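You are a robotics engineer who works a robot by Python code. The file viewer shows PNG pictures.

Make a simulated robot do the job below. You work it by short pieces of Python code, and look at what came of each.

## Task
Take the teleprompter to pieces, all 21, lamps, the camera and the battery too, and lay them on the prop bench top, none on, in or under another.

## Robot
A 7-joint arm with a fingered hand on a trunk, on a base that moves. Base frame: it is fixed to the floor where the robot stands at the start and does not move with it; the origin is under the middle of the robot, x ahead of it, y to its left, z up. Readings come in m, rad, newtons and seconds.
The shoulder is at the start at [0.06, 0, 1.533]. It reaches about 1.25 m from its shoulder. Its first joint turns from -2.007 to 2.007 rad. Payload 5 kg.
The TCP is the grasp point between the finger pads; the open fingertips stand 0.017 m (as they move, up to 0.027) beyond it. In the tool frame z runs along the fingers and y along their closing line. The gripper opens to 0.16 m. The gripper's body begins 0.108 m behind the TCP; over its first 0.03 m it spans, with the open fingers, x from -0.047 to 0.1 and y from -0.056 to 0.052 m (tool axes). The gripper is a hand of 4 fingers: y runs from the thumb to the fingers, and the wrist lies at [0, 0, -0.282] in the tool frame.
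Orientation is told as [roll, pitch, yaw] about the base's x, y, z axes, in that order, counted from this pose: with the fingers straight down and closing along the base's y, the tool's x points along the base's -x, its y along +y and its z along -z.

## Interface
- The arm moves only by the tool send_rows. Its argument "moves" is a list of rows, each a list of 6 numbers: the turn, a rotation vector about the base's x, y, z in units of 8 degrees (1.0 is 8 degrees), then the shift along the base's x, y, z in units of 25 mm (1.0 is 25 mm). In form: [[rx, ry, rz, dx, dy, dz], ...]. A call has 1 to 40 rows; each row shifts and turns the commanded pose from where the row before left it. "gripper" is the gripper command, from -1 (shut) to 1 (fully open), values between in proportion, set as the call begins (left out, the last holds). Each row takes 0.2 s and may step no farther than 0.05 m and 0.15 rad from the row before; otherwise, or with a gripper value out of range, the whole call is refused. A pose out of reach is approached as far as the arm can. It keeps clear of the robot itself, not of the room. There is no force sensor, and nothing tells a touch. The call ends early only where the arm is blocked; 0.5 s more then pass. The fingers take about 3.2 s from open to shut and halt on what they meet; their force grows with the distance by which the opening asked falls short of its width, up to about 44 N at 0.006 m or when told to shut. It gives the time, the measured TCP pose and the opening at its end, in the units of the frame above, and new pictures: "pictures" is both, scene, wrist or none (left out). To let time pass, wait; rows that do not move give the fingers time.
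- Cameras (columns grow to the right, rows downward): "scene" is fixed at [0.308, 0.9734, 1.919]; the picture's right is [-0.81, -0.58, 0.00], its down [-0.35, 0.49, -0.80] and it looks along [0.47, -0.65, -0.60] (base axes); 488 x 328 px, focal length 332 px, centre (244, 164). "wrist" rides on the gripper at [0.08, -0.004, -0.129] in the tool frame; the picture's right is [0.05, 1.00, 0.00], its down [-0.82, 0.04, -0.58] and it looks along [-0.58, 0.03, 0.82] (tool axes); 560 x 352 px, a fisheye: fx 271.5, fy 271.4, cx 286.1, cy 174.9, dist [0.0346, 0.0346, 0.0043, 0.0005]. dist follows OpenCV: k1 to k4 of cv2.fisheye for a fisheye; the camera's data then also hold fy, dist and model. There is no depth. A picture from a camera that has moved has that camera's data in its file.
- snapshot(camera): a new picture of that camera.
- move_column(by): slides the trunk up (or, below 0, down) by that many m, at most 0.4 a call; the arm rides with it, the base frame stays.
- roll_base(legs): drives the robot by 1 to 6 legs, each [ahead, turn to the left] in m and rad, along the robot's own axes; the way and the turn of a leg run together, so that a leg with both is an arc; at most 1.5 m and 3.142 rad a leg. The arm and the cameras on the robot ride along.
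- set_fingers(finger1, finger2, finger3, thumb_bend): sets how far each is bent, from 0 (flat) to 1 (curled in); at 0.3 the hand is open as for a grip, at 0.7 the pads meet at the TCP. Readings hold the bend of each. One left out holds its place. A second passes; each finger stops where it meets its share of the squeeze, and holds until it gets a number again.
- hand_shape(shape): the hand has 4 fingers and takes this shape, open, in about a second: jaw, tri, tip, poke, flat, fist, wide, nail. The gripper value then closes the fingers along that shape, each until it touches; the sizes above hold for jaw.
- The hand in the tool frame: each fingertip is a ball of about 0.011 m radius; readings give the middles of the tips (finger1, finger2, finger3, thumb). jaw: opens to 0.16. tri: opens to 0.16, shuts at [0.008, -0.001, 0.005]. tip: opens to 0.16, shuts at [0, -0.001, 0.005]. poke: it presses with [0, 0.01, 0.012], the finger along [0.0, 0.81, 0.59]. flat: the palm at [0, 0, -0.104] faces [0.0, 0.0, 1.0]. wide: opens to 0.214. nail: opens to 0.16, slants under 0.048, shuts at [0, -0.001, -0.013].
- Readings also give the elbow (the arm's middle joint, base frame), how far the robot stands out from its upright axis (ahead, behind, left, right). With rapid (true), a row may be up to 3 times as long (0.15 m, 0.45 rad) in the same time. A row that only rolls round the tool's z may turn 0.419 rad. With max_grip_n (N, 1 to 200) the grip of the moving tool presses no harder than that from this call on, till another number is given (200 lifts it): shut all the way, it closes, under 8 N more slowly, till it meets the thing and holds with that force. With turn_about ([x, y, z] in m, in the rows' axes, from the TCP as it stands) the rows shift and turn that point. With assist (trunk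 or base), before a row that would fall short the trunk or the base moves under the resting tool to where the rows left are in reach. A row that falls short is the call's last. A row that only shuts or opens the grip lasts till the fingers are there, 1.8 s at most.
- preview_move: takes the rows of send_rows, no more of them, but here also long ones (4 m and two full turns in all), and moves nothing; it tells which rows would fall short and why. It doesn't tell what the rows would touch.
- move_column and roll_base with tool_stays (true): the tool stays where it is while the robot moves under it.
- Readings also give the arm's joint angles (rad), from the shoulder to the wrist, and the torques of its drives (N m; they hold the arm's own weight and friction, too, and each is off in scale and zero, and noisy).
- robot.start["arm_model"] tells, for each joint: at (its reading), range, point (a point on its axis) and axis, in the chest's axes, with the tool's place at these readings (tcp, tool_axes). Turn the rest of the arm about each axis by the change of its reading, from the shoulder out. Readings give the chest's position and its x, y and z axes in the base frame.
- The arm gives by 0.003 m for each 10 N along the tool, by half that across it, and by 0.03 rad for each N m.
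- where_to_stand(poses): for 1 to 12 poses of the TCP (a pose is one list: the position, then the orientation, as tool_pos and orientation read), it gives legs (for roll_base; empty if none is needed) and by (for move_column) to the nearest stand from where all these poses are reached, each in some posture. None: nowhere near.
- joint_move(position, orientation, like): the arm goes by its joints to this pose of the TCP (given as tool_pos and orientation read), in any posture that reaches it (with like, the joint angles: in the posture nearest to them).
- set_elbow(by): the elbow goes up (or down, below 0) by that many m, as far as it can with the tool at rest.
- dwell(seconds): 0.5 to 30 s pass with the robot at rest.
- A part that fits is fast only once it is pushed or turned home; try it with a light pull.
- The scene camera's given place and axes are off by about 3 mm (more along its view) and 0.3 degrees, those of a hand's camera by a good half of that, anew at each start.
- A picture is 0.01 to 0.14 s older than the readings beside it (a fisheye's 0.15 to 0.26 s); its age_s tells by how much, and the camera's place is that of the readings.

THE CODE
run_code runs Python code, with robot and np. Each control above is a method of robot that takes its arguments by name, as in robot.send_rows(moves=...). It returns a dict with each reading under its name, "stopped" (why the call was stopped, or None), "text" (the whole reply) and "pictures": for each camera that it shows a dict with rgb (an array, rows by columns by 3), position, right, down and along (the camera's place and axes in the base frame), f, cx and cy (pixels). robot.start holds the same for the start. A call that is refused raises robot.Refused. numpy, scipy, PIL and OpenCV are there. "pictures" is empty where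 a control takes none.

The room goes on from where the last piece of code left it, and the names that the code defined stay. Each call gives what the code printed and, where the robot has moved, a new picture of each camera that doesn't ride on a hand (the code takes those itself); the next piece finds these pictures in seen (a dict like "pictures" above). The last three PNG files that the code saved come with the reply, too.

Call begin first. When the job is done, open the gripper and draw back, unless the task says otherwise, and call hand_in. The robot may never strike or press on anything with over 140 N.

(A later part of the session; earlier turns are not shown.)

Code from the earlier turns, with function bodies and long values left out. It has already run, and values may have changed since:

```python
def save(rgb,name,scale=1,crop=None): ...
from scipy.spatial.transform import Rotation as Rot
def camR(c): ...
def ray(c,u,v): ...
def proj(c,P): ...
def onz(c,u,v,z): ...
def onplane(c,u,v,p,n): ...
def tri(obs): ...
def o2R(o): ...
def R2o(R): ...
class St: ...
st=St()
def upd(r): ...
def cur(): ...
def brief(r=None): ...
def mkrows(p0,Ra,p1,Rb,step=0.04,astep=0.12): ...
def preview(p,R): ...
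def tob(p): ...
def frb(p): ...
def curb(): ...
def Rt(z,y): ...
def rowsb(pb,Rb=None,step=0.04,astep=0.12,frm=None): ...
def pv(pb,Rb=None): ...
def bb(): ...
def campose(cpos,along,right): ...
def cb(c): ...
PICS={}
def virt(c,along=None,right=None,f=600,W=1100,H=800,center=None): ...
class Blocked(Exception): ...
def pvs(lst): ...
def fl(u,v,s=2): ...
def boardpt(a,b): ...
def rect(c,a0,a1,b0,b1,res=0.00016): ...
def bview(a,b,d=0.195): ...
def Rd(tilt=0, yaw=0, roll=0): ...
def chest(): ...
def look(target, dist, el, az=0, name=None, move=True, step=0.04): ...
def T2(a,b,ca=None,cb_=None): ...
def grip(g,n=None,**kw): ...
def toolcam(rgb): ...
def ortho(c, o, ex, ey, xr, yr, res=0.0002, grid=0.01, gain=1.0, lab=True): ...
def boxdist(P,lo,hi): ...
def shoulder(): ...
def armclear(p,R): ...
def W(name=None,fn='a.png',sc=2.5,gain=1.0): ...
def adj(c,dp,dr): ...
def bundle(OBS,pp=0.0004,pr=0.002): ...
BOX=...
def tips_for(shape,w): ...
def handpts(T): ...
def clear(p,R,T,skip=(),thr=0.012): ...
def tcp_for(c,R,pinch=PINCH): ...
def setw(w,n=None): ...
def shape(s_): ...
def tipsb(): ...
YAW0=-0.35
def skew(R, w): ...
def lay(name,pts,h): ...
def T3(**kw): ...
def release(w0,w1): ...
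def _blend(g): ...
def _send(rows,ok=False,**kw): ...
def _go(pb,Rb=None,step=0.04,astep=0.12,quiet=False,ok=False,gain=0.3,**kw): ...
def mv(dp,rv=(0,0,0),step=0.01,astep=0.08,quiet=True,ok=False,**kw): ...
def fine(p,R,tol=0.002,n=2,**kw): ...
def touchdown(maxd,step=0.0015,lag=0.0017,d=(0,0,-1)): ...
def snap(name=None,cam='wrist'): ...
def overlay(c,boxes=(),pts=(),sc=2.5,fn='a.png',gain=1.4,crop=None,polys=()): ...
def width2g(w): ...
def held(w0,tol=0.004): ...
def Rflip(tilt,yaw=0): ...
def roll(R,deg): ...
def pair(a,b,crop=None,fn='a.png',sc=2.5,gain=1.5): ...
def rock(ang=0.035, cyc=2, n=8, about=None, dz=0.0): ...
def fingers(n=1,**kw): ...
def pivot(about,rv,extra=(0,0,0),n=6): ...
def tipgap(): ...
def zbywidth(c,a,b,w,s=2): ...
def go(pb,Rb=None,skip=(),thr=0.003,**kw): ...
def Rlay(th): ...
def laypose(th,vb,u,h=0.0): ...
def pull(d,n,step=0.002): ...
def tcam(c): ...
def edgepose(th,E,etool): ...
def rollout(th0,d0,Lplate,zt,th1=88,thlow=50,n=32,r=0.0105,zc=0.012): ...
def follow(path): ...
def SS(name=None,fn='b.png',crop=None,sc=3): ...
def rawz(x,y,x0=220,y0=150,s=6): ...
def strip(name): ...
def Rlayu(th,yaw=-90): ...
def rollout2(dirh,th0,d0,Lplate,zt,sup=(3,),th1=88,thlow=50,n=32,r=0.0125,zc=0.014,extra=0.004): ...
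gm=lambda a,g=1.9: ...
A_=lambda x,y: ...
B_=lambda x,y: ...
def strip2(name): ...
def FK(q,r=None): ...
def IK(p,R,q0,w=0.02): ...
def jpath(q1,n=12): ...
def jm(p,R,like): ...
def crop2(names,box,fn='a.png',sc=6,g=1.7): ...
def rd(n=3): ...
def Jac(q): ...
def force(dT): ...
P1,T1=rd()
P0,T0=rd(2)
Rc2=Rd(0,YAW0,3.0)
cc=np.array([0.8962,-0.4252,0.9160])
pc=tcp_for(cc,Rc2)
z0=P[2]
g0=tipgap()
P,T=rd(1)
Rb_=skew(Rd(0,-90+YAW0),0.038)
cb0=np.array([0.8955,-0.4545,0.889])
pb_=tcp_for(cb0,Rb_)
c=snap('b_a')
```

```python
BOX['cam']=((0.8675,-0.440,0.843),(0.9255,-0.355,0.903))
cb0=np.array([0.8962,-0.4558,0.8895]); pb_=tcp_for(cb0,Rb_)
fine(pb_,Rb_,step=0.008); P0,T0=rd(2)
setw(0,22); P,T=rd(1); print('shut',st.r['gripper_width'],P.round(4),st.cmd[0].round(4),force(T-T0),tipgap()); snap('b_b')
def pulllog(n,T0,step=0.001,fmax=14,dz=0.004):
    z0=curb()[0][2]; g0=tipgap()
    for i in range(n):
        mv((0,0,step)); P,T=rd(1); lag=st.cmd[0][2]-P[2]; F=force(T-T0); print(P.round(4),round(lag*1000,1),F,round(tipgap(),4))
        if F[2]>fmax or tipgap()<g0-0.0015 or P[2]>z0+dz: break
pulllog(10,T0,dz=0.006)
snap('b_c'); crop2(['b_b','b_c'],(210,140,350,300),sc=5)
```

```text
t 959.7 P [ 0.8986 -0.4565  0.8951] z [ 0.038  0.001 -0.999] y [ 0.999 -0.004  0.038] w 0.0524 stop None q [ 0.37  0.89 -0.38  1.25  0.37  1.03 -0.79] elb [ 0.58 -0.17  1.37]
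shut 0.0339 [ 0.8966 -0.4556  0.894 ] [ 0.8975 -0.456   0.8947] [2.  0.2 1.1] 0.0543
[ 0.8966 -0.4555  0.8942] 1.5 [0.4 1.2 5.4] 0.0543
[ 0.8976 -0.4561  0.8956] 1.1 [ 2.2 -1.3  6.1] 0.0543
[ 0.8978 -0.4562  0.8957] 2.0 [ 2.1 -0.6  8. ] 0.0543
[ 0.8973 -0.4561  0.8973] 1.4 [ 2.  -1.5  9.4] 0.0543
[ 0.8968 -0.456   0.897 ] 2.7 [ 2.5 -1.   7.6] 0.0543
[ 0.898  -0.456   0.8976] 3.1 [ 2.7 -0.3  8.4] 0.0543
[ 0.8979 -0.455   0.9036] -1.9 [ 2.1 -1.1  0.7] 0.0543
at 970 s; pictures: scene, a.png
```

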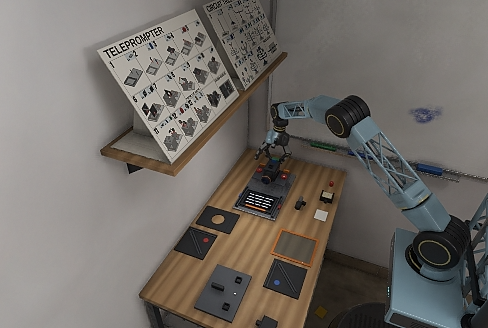

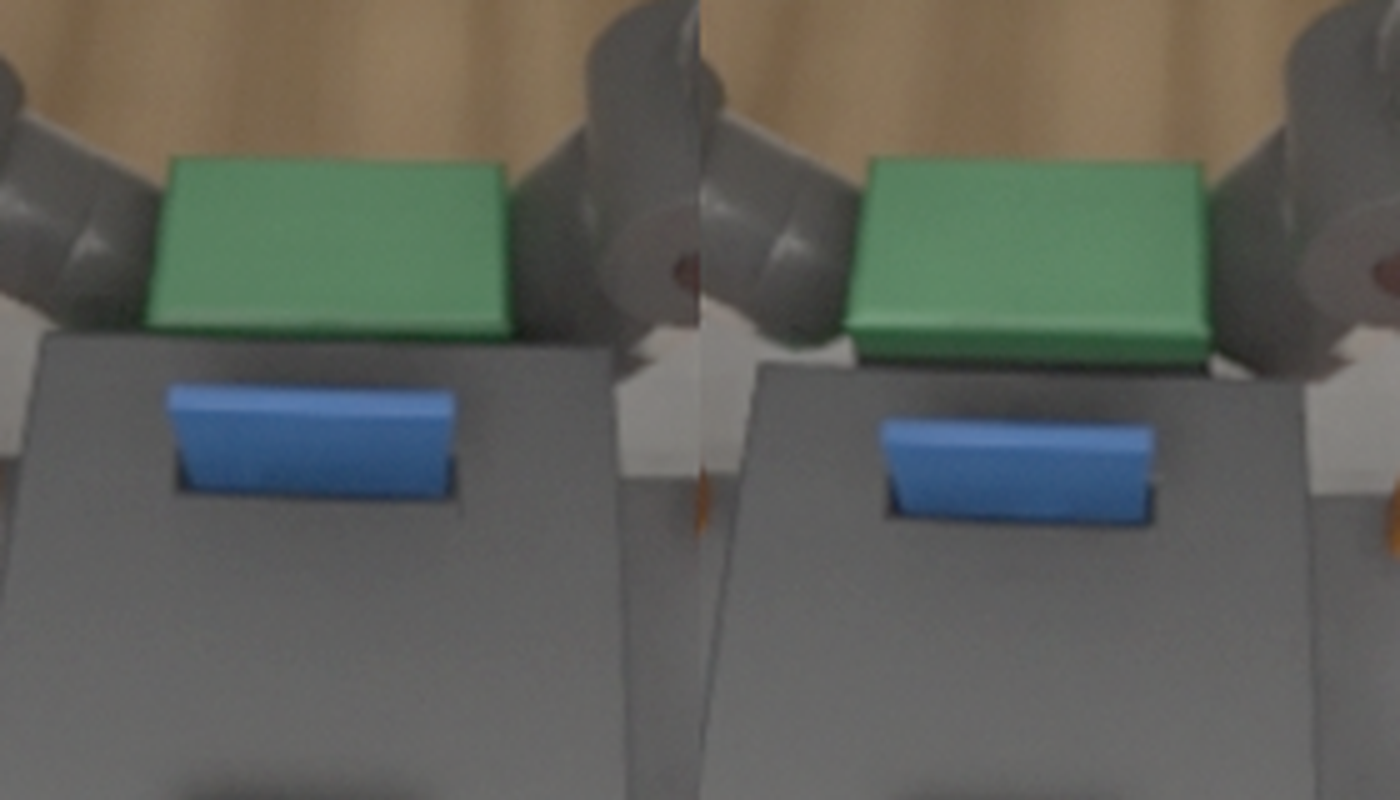

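```python
w0=st.r['gripper_width']; del BOX['batt']
pull((0,0,1),6,0.005); held(w0); mv((0,0,0.03),step=0.01); held(w0)
W('b_d','b.png',2,1.5)
Rl=skew(Rd(0,0),0.038)
print(pvs([((0.76,-0.47,0.96),Rb_),((0.71,-0.51,0.93),Rl),((0.71,-0.51,0.82),Rl)]),clear(np.array((0.71,-0.51,0.82)),Rl,st.r['fingertips'],thr=0.03),armclear(np.array((0.71,-0.51,0.82)),Rl))
go((0.76,-0.47,0.96),step=0.02,quiet=True); go((0.71,-0.51,0.93),Rl,step=0.02,astep=0.08,quiet=True); held(w0)
go((0.71,-0.51,0.845),Rl,step=0.015); W('b_e','a.png',2,1.5)
```

```text
lag mm [-0.1, -0.8, 0.4, -1.1, -0.8, -0.6] w 0.0336
6 every row is in reach [('table', 'th.0', 21.2)] (0.278, 0.012)
t 983.5 P [ 0.7091 -0.5092  0.8462] z [-0.002  0.038 -0.999] y [0.002 0.999 0.038] w 0.0336 stop None q [ 0.6   0.76 -0.28  1.62  0.29  0.83 -2.57] elb [ 0.5  -0.23  1.42]
at 984 s; pictures: scene, b.png, a.png
```

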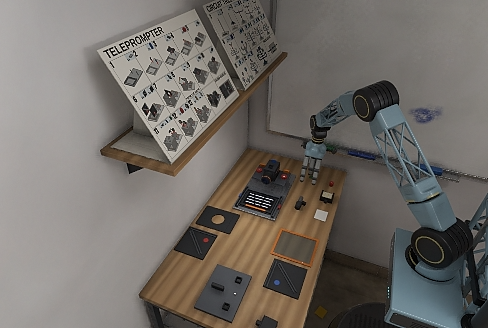

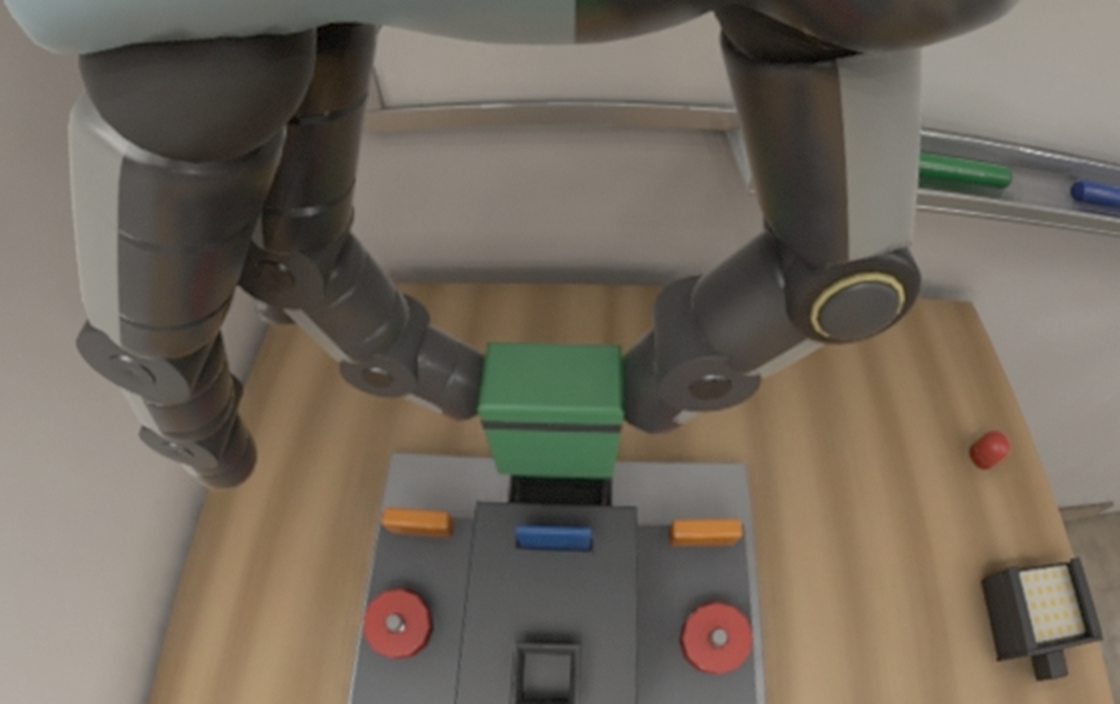

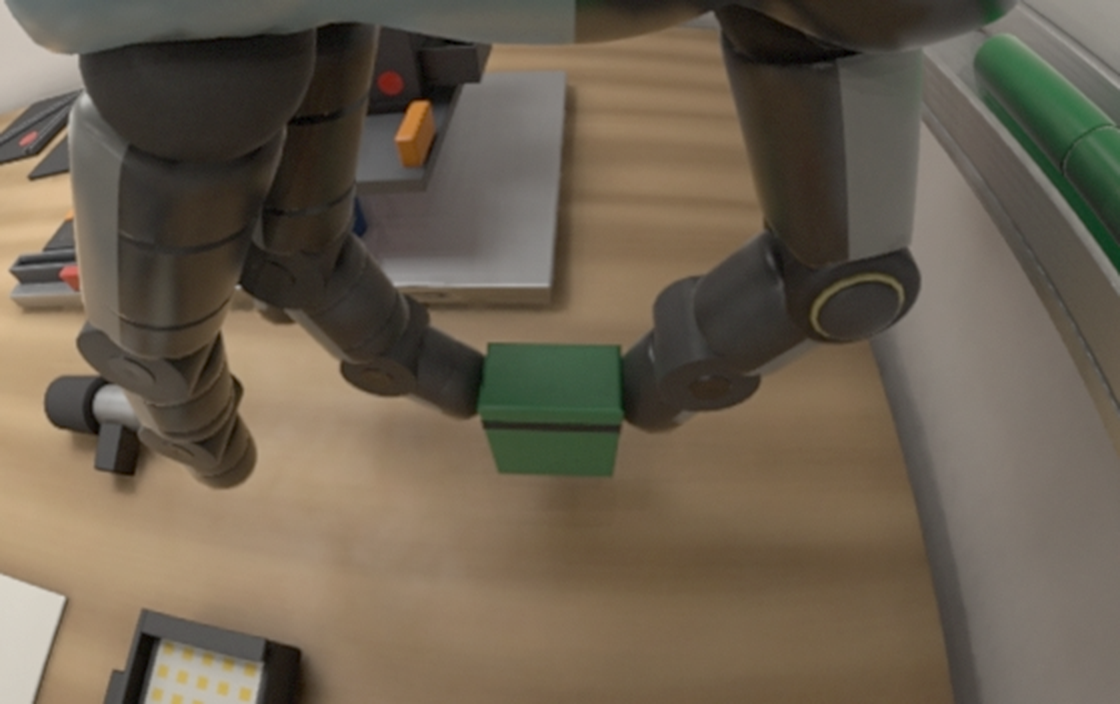

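```python
mv((0,0,-0.012),step=0.004)
ok=touchdown(0.02)
if ok:
    mv((0,0,0.001)); release(0.034,0.05); mv((0,0.0,0.07),step=0.012)
c=W('b_f','a.png',2,1.5)
```

```text
touchdown 0.0165 [0.9, -1.1, 0.4, -0.4, -0.2, -1.2, -0.5, -1.3, -0.2, 1.2, 2.6] P [ 0.7084 -0.5102  0.8195]
at 995 s; pictures: scene, a.png
```

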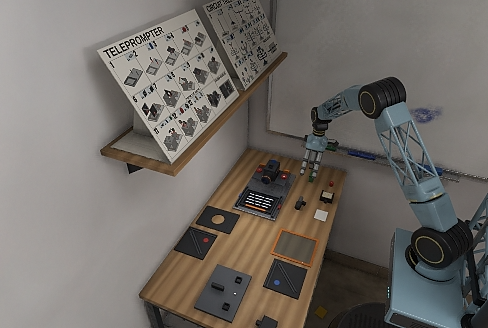

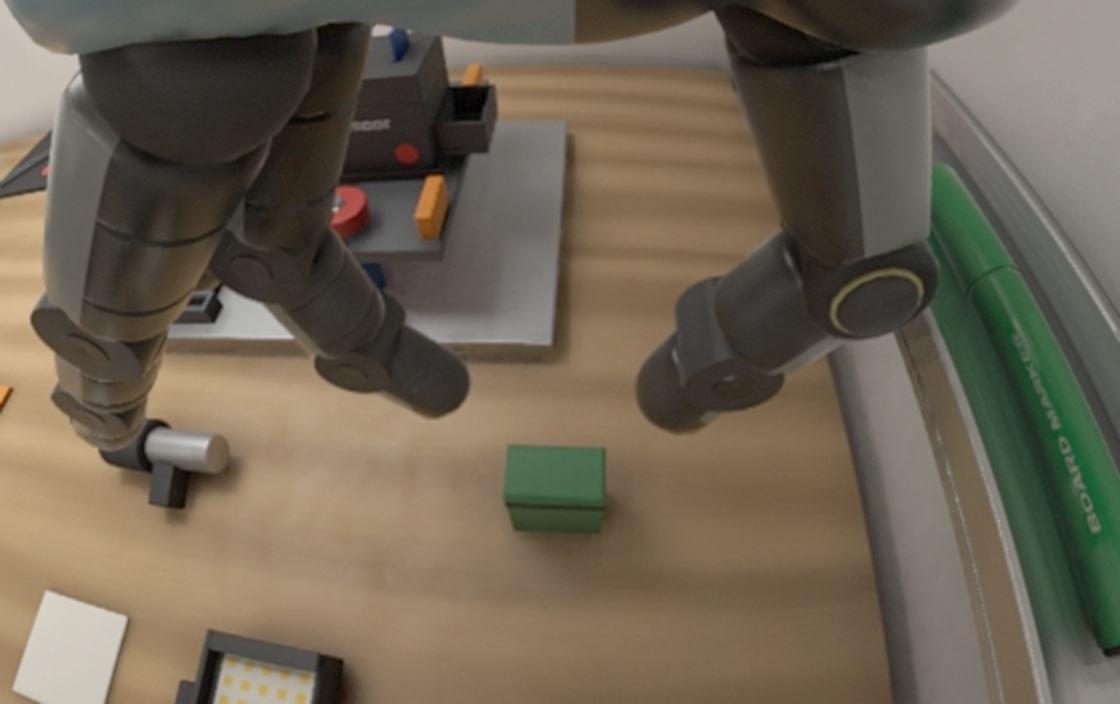

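```python
c=PICS['b_f']; pts=[onz(c,*fl(*q),0.826) for q in [(508,446),(606,448),(606,497),(504,494)]]; lay('batt_',pts,0.044)
mv((0,0.03,0.05),step=0.02); setw(0.012)
cc=np.array([0.8965,-0.4255,0.9160]); pc=tcp_for(cc,Rc2)
go(pc+[-0.05,0,0.05],Rc2,quiet=True); fine(pc+[0,0,0.015],Rc2); P0,T0=rd(2)
go(pc,Rc2,step=0.003,thr=-0.003,gain=0); P,T=rd(1); print(P.round(4),force(T-T0),tipsb()[[1,3]].round(4))
mv((0,0,-0.001)); P,T=rd(1); print(P.round(4),force(T-T0),tipsb()[[1,3]].round(4))
setw(0,22); P,T=rd(2); print('shut',P.round(4),st.cmd[0].round(4),force(T-T0),tipgap(),tipsb()[[1,3]].round(4)); snap('c_i')
mv((0,0.6*(P[1]-st.cmd[0][1]),0.001))
pulllog(9,T0,fmax=12.5)
snap('c_j'); crop2(['c_i','c_j'],(230,150,340,290))
```

```text
batt_ [[0.697, -0.53, 0.782], [0.718, -0.492, 0.826]]
t 999.7 P [ 0.8964 -0.4247  0.9362] z [ 0.     0.052 -0.999] y [0.006 0.999 0.052] w 0.011 stop None q [ 0.41  0.83 -0.26  1.23  0.26  1.14 -2.27] elb [ 0.56 -0.18  1.39]
t 1002.2 P [ 0.8957 -0.4241  0.9205] z [ 0.003  0.057 -0.998] y [0.006 0.998 0.057] w 0.011 stop None q [ 0.42  0.84 -0.26  1.24  0.26  1.11 -2.27] elb [ 0.56 -0.18  1.38]
[ 0.8958 -0.4241  0.9205] [-0.5 -0.2  1. ] [[ 0.8961 -0.4078  0.9148]
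 [ 0.896  -0.4422  0.9148]]
[ 0.8958 -0.4242  0.9203] [ 0.9 -1.5 -0.5] [[ 0.8961 -0.4079  0.9146]
 [ 0.896  -0.4424  0.9146]]
shut [ 0.8974 -0.4261  0.9202] [ 0.8965 -0.4248  0.92  ] [0.3 2.9 1.7] 0.0196 [[ 0.8973 -0.4181  0.9149]
 [ 0.8968 -0.4377  0.9156]]
[ 0.8975 -0.4262  0.9204] 1.6 [ 0.8 -0.1  8.6] 0.0196
[ 0.8975 -0.4263  0.9205] 2.5 [-0.1 -0.2  8.8] 0.021
[ 0.8975 -0.4262  0.9206] 3.4 [ 2.7 -1.3 10.8] 0.021
[ 0.8973 -0.4253  0.9206] 4.4 [ 0.8  1.  14.7] 0.021
at 1011 s; pictures: scene, a.png
```

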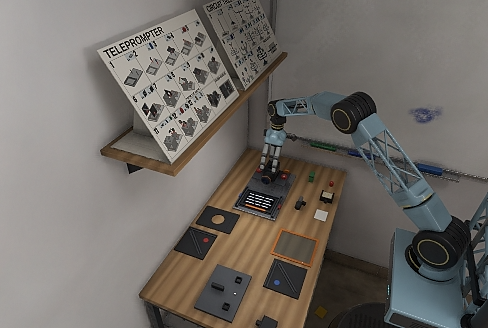

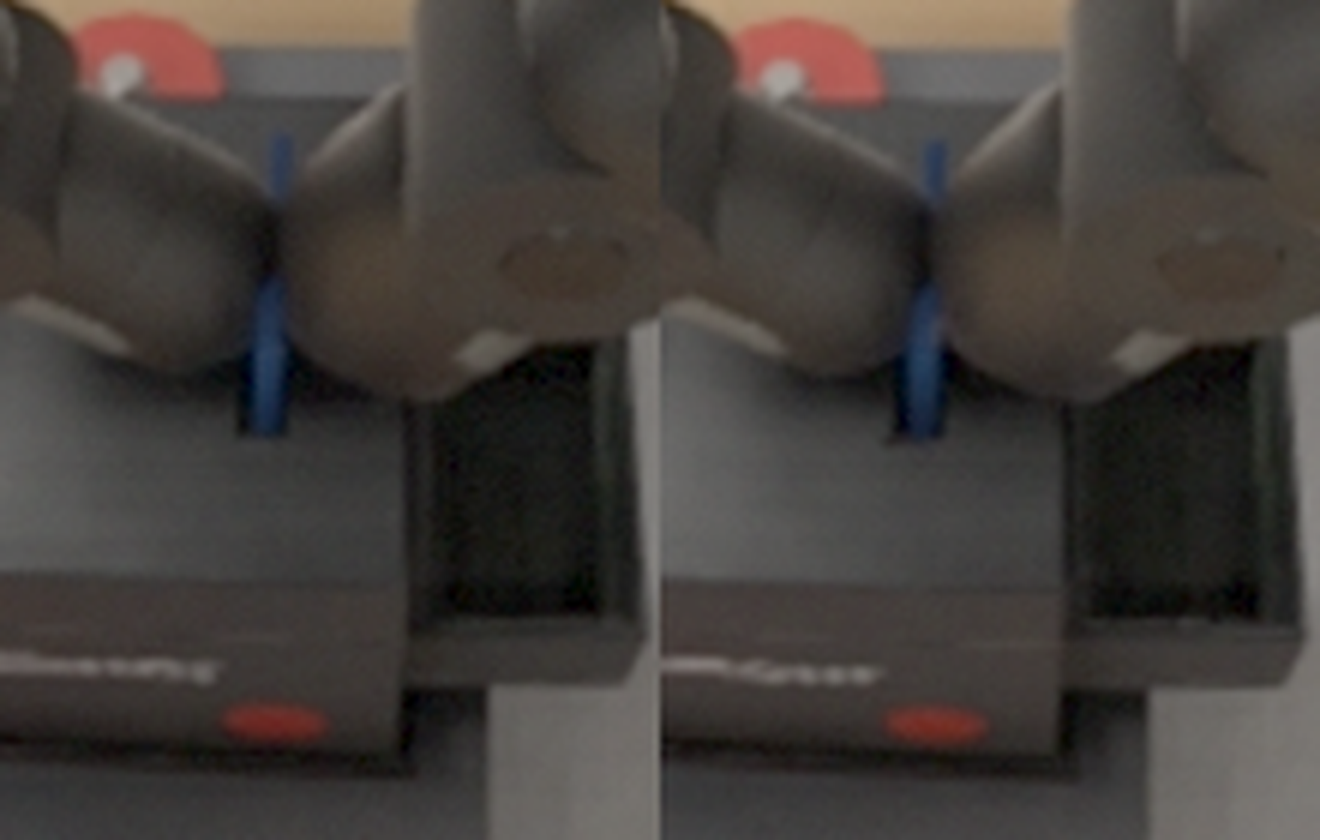

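```python
def show(tag):
    P,T=rd(1); print(tag,P.round(4),round((st.cmd[0][2]-P[2])*1000,1),force(T-T0),round(tipgap(),4)); return P
z0=show('start')[2]; ctr=np.array([0.8968,-0.4255,0.905])
seq=[((0,0.0015,0),(0,0,0)),((0,-0.003,0),(0,0,0)),((0,0.0015,0),(0,0,0)),((0.0015,0,0),(0,0,0)),((-0.003,0,0),(0,0,0)),((0.0015,0,0),(0,0,0)),((0,0,0),(0,0,0.035)),((0,0,0),(0,0,-0.07)),((0,0,0),(0,0,0.035))]
for dp,rv in seq:
    mv(dp,rv); P=show(str((dp,rv)))
    if P[2]>z0+0.002: break
snap('c_k'); crop2(['c_j','c_k'],(230,150,340,290))
```

```text
start [ 0.8973 -0.4253  0.9206] 4.4 [ 1.  -0.7 14.3] 0.021
((0, 0.0015, 0), (0, 0, 0)) [ 0.8963 -0.4244  0.9225] 2.5 [ 1.6  2.7 12.6] 0.0202
((0, -0.003, 0), (0, 0, 0)) [ 0.8968 -0.4268  0.9215] 3.5 [ 2.3 -1.7 15.9] 0.0207
((0, 0.0015, 0), (0, 0, 0)) [ 0.8968 -0.4268  0.9216] 3.4 [ 0.4  0.8 13.3] 0.0207
((0.0015, 0, 0), (0, 0, 0)) [ 0.8969 -0.4269  0.9216] 3.4 [ 2.   0.7 12.4] 0.0207
((-0.003, 0, 0), (0, 0, 0)) [ 0.8968 -0.4267  0.9217] 3.3 [-1.2  1.3 11.6] 0.0207
((0.0015, 0, 0), (0, 0, 0)) [ 0.8968 -0.4267  0.9217] 3.3 [ 0.1  1.6 12. ] 0.0207
((0, 0, 0), (0, 0, 0.035)) [ 0.8966 -0.4269  0.9218] 3.2 [-0.7  2.8 12.5] 0.0207
((0, 0, 0), (0, 0, -0.07)) [ 0.8961 -0.4248  0.9218] 3.2 [-1.4  3.4 12.1] 0.0207
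((0, 0, 0), (0, 0, 0.035)) [ 0.8958 -0.4249  0.9218] 3.2 [ 3.2 -0.7 11.5] 0.0204
at 1019 s; pictures: scene, a.png
```

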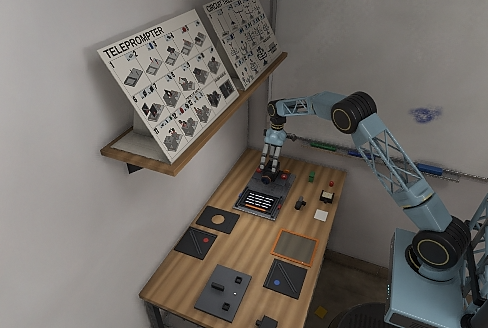

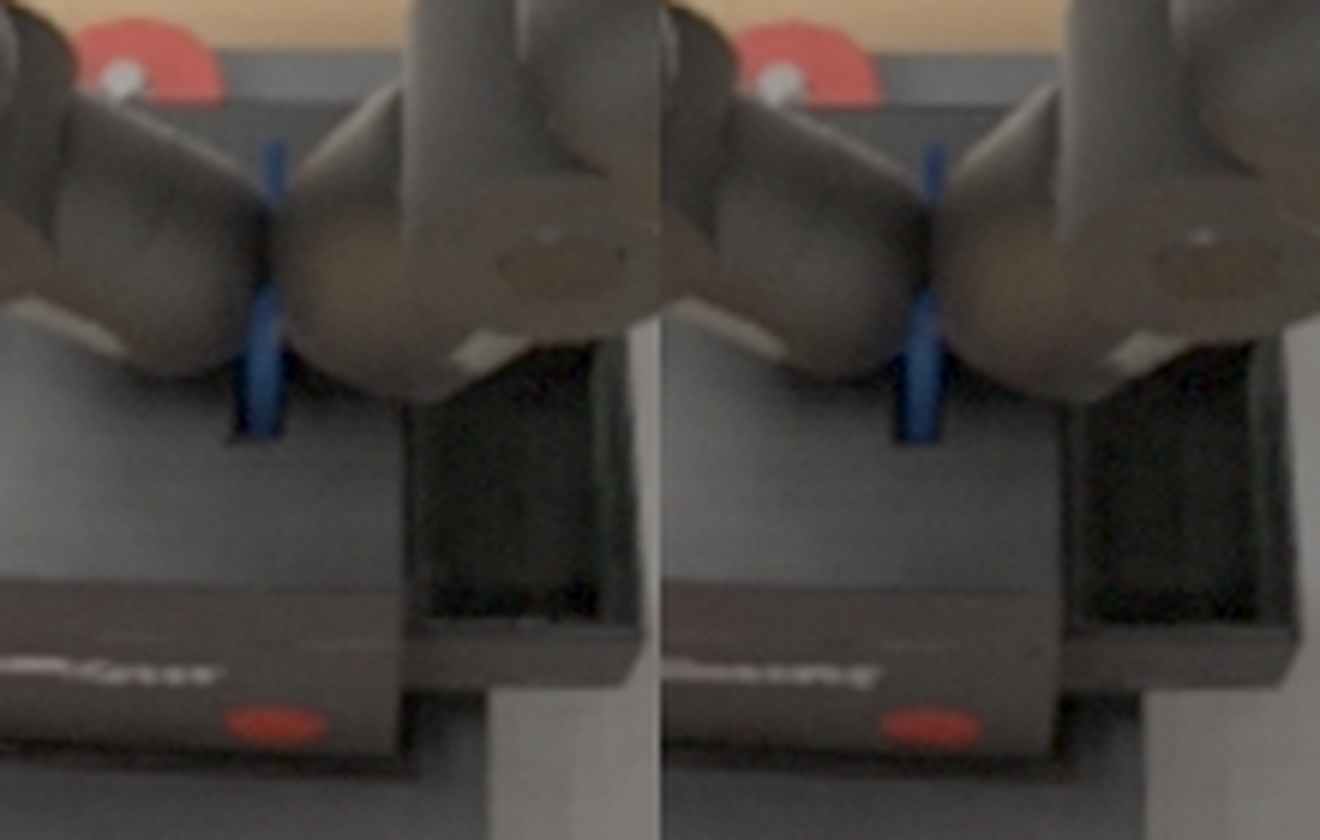

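```python
mv((0,0,-0.0035),step=0.002); setw(0.010)
go(pc+[0,0.0003,-0.0008],Rc2,step=0.002,thr=-0.004,gain=0,quiet=True); P0,T0=rd(2); print(P0.round(4),tipsb()[[1,3]].round(4))
setw(0,35); P=show('shut'); snap('c_l')
mv((0,0.6*(P[1]-st.cmd[0][1]),0.002)); show('null')
pulllog(10,T0,fmax=23,dz=0.003)
snap('c_m'); crop2(['c_l','c_m'],(230,150,340,290))
```

```text
[ 0.8959 -0.425   0.921 ] [[ 0.8959 -0.4086  0.9155]
 [ 0.8962 -0.4425  0.9158]]
shut [ 0.897  -0.4259  0.9204] -0.2 [0.2 3.  0.4] 0.0205
null [ 0.8971 -0.426   0.9204] 1.8 [1.2 1.5 4.3] 0.0199
[ 0.8971 -0.426   0.9205] 2.7 [1.1 0.6 6.7] 0.0199
[ 0.8971 -0.426   0.9206] 3.6 [ 1.1 -0.3 11.1] 0.0199
[ 0.8971 -0.4259  0.9207] 4.5 [ 2.3 -0.4 13.7] 0.0199
[ 0.8969 -0.4255  0.9258] 0.4 [0.3 0.6 3.8] 0.0203
at 1029 s; pictures: scene, a.png
```

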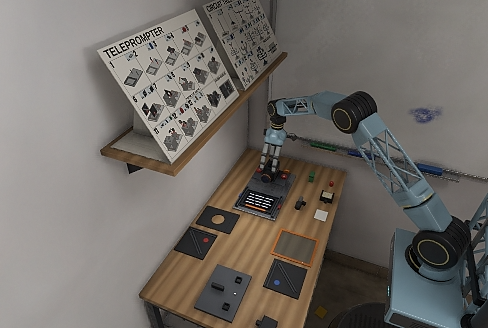

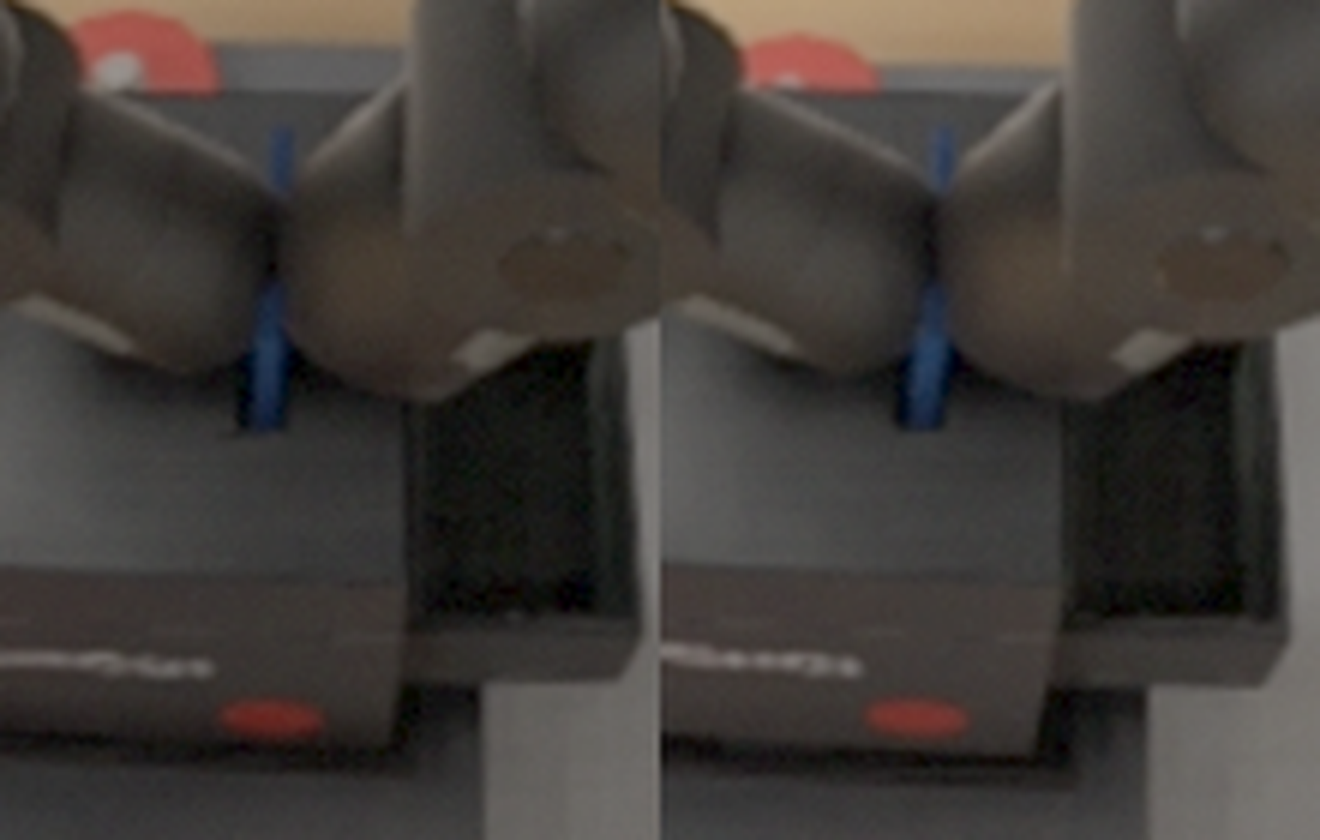

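```python
for i in range(9):
    mv((0,0,-0.001)); P,T=rd(1); F=force(T-T0); print(P.round(4),round((st.cmd[0][2]-P[2])*1000,1),F,round(tipgap(),4))
    if F[2]<-7: break
snap('c_n'); crop2(['c_l','c_n'],(200,150,340,320),sc=5)
```

```text
[ 0.8969 -0.4241  0.9248] 0.4 [-1.   0.1  5.4] 0.0203
[ 0.897  -0.4245  0.9239] 0.3 [ 1.2 -1.2  3.1] 0.0203
[ 0.8961 -0.4252  0.9225] 0.7 [-0.1  0.8  3.1] 0.0203
[ 0.896  -0.4258  0.923 ] -0.8 [1.5 0.  3.6] 0.0203
[ 0.8966 -0.4251  0.9208] 0.4 [1.4 2.1 1.2] 0.0203
[ 0.8966 -0.4256  0.9202] 0.0 [-0.2  2.5  1.6] 0.0203
[ 0.8965 -0.4267  0.921 ] -1.8 [ 0.5  0.7 -2.3] 0.0203
[ 0.8964 -0.4264  0.921 ] -2.8 [ 1.   3.1 -2.7] 0.0199
[ 0.8965 -0.4267  0.9209] -3.7 [ 0.6  1.8 -3.8] 0.0199
at 1037 s; pictures: scene, a.png
```

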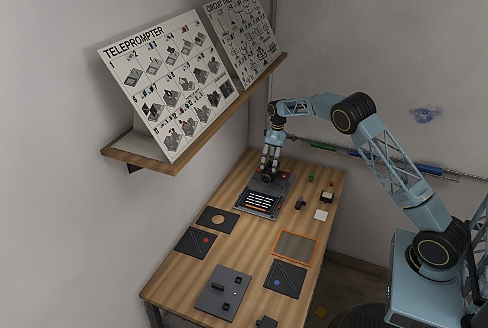

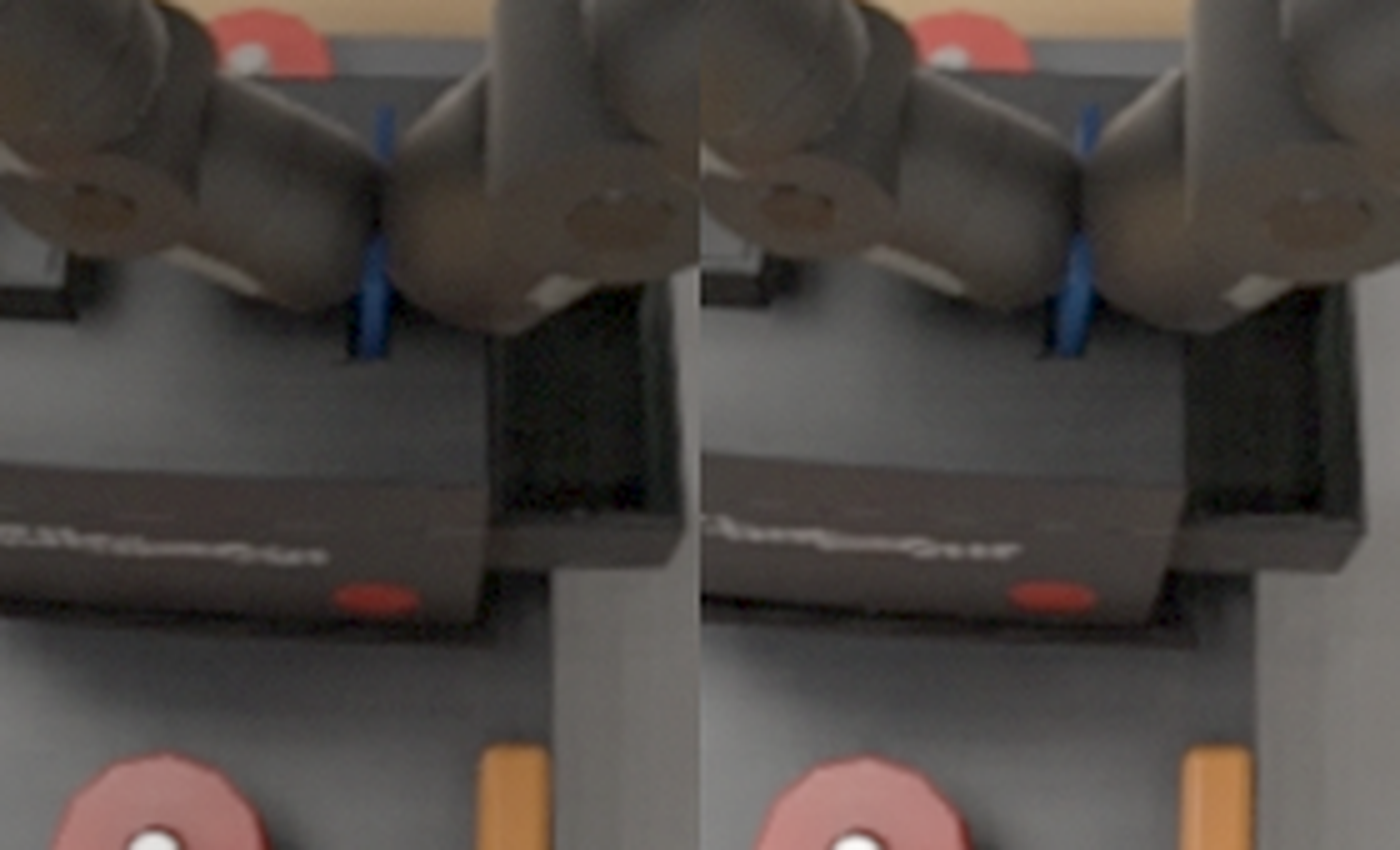

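```python
mv((0,0,0.003),step=0.0015); setw(0.008); setw(0.02); snap('c_o'); crop2(['c_l','c_o'],(200,150,340,320),sc=5,fn='b.png')
mv((0,0,0.04),step=0.01); setw(0.12)
p,R=look((0.897,-0.39,0.88),0.22,35,0,move=False); print(clear(p,R,st.r['fingertips'],thr=0.03),pvs([(p+[0,0,0.04],R),(p,R)]))
go(p+[0,0,0.04],R,quiet=True); go(p,R); c=snap('c_p'); overlay(c,['cam','card','shoe','pocket'],gain=2.0,crop=(400,200,1100,700),sc=5)
```

```text
P [ 0.837 -0.389  0.913] wrist [ 0.742 -0.389  1.178] tips [[0.809, -0.262, 0.919], [0.842, -0.319, 0.907], [0.866, -0.267, 0.939], [0.835, -0.462, 0.908]]
[('lens', 'f2.0', 22.3), ('cam', 'th.0', 28.0)] 2 every row is in reach
t 1048.0 P [ 0.8364 -0.3866  0.9114] z [ 0.34   0.003 -0.941] y [0.043 0.999 0.019] w 0.1205 stop None q [ 0.54  0.58 -0.1   1.78  0.5   0.55 -2.54] elb [ 0.46 -0.17  1.48]
at 1049 s; pictures: scene, b.png, a.png
```

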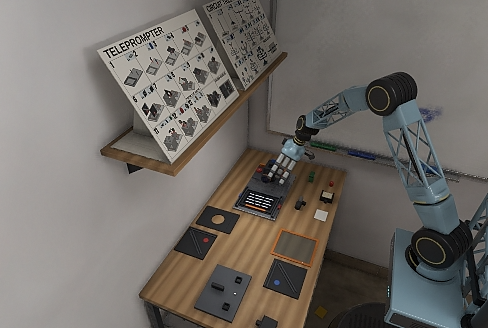

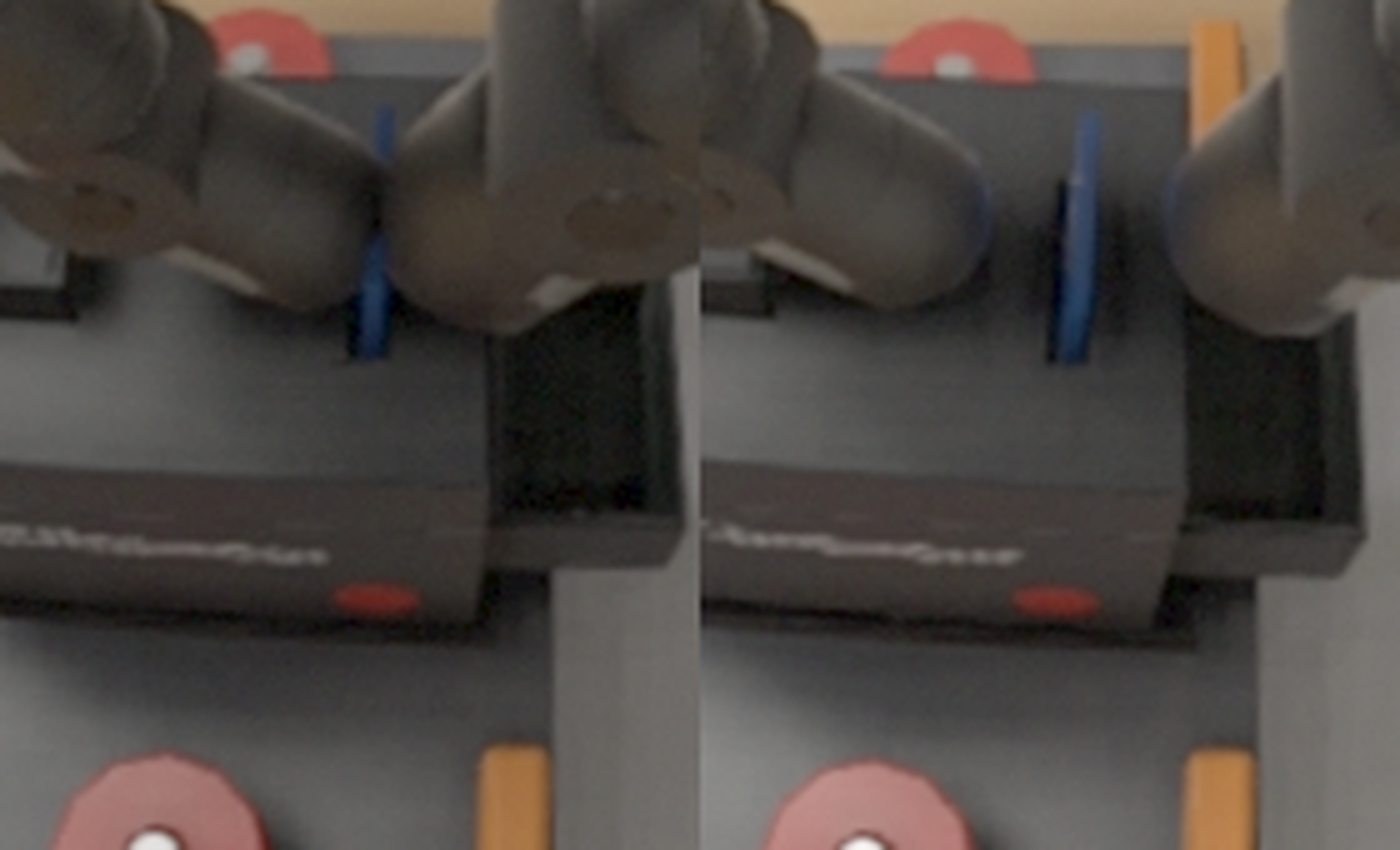

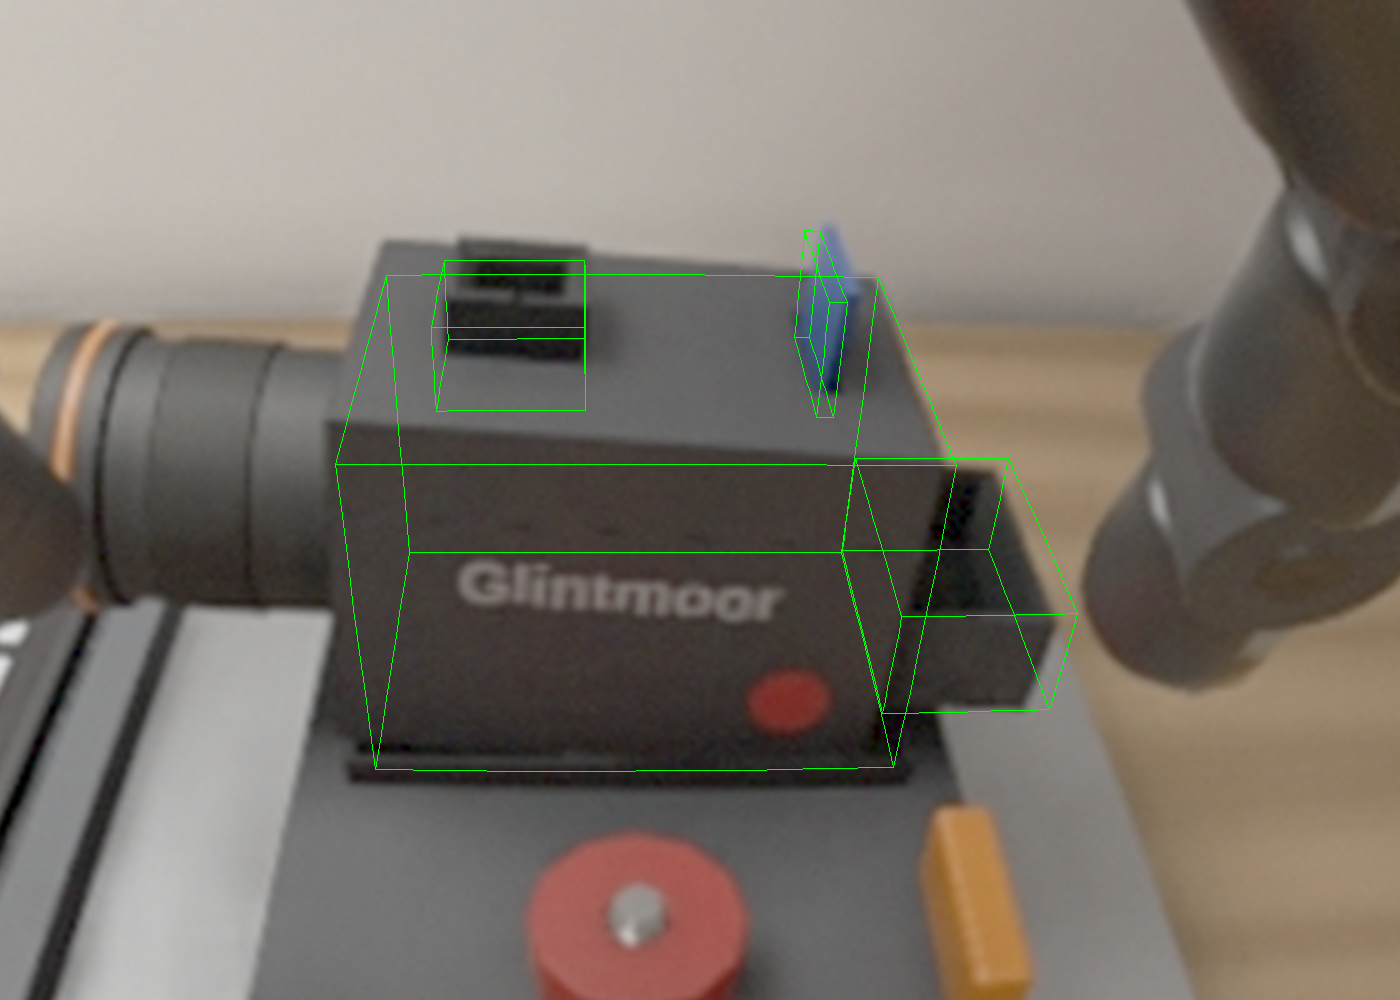

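```python
BOX['cam']=((0.8675,-0.440,0.843),(0.9255,-0.353,0.9045)); BOX['shoe']=((0.886,-0.389,0.9),(0.908,-0.367,0.918)); BOX['lens']=((0.8735,-0.355,0.85),(0.9195,-0.303,0.904))
go(st.cmd[0]+[0,0,0.05],quiet=True); setw(0.036)
Rs=Rd(0,-90+YAW0); 
go((0.897,-0.4265,0.965),Rs,quiet=True); fine(np.array((0.8975,-0.4265,0.942)),Rs)
c=snap('c_q'); crop2(['c_q'],(220,170,340,280),sc=9,g=2.0)
crop2(['c_p'],(290,100,370,180),sc=12,g=2.0,fn='b.png')
```

```text
t 1056.4 P [ 0.8976 -0.4271  0.9406] z [ 0.004  0.004 -1.   ] y [ 1.    -0.012  0.004] w 0.0355 stop None q [ 0.2   0.89 -0.64  1.25  0.53  1.17 -0.85] elb [ 0.59 -0.11  1.37]
at 1057 s; pictures: scene, a.png, b.png
```

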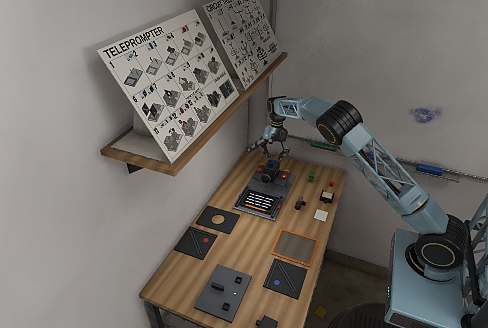

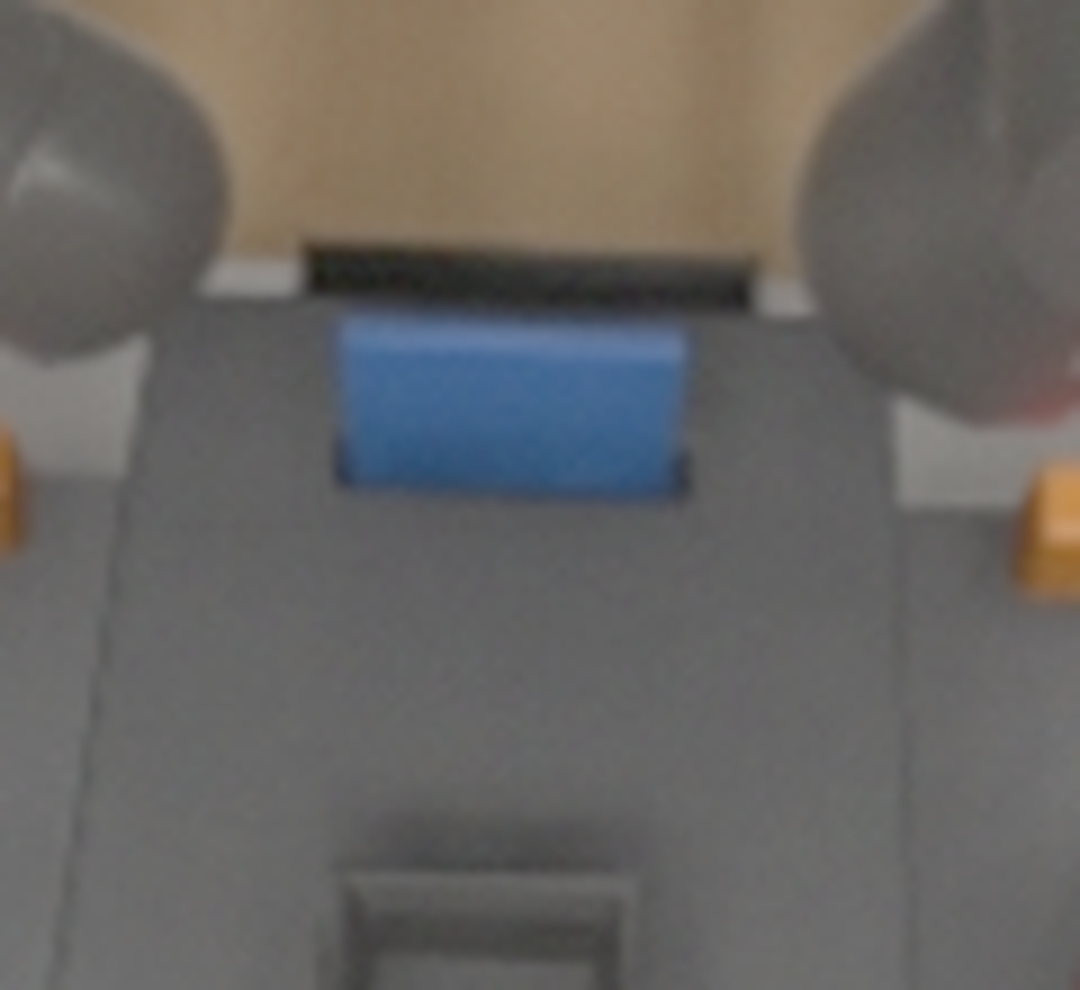

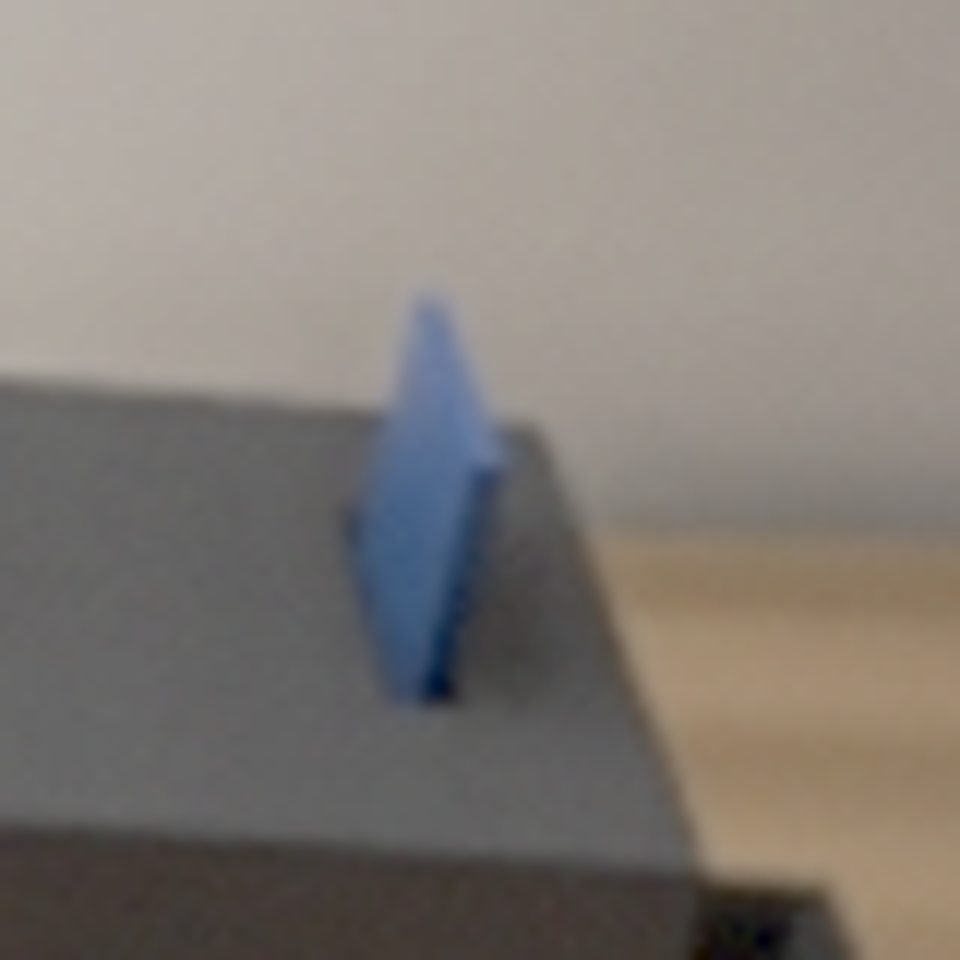

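```python
def Q_(name,box,sc): return lambda x,y:(PICS[name],559.5-(box[0]+x/sc),351.5-(box[1]+y/sc))
A_=Q_('c_q',(220,170),9); B_=Q_('c_p',(290,100),12)
for nm,qa,qb in [('far top',(338,330),(432,293)),('near top',(687,342),(490,465)),('near bot front',(674,495),(420,705)),('cam back near',(885,322),(700,875)),('cam back far',(157,300),(535,425))]:
    p,e=tri([A_(*qa),B_(*qb)]); print(nm,p.round(4),np.round(e,4))
print(tipsb().round(4))
```

```text
far top [ 0.909  -0.4267  0.9203] [0.0005 0.0005]
near top [ 0.8846 -0.4264  0.9203] [0.0002 0.0002]
near bot front [ 0.8845 -0.4232  0.9036] [0.0009 0.0009]
cam back near [ 0.8678 -0.438   0.9029] [0. 0.]
cam back far [ 0.9252 -0.4384  0.9029] [0.0006 0.0006]
[[ 1.023  -0.3986  0.9563]
 [ 0.9251 -0.4277  0.9348]
 [ 1.0213 -0.4588  0.9554]
 [ 0.8664 -0.4267  0.9373]]
at 1057 s; pictures: none, as the robot has not moved
```

```python
BOX['card']=((0.8845,-0.4278,0.9),(0.909,-0.424,0.9203))
Rs2=Rs@Rot.from_rotvec([-0.025,0,0]).as_matrix()
cc=np.array([0.8968,-0.4262,0.9165]); pc=tcp_for(cc,Rs2)
go(pc+[0,0,0.004],Rs2,step=0.005,thr=-0.003,quiet=True); P0,T0=rd(2)
go(pc,Rs2,step=0.002,thr=-0.003,gain=0,quiet=True); P=show('down'); print(tipsb()[[1,3]].round(4))
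mv((0,np.clip(pc[1]-P[1],-0.001,0.001),-0.0005)); P=show('down'); print(tipsb()[[1,3]].round(4))
setw(0,7); P=show('shut'); print(tipsb()[[1,3]].round(4)); snap('c_r')
for i in range(4):
    mv((0,-0.00006,0.001)); show('up')
snap('c_s'); crop2(['c_r','c_s'],(210,160,350,320),sc=5,g=2)
```

```text
down [ 0.8991 -0.4259  0.9236] -2.1 [-0.5  0.3 -1.1] 0.0587
[[ 0.9269 -0.4263  0.9181]
 [ 0.8682 -0.4258  0.9193]]
down [ 0.899  -0.4259  0.922 ] -1.0 [-0.7  0.1 -0.5] 0.0587
[[ 0.9268 -0.4263  0.9165]
 [ 0.8681 -0.4258  0.9177]]
shut [ 0.8984 -0.4268  0.922 ] -1.0 [-0.2 -0.4 -0.7] 0.0445
[[ 0.9167 -0.4262  0.9174]
 [ 0.8722 -0.4274  0.9172]]
up [ 0.8985 -0.4268  0.9221] -0.1 [-0.2  0.7  2.4] 0.0445
up [ 0.8988 -0.4267  0.923 ] 0.0 [ 0.9 -0.6  2.9] 0.0445
up [ 0.8979 -0.4264  0.9228] 1.2 [ 1.7 -1.4  2.2] 0.0445
up [ 0.8981 -0.4273  0.9266] -1.6 [-1.4  1.  -1.7] 0.0428
at 1069 s; pictures: scene, a.png
```

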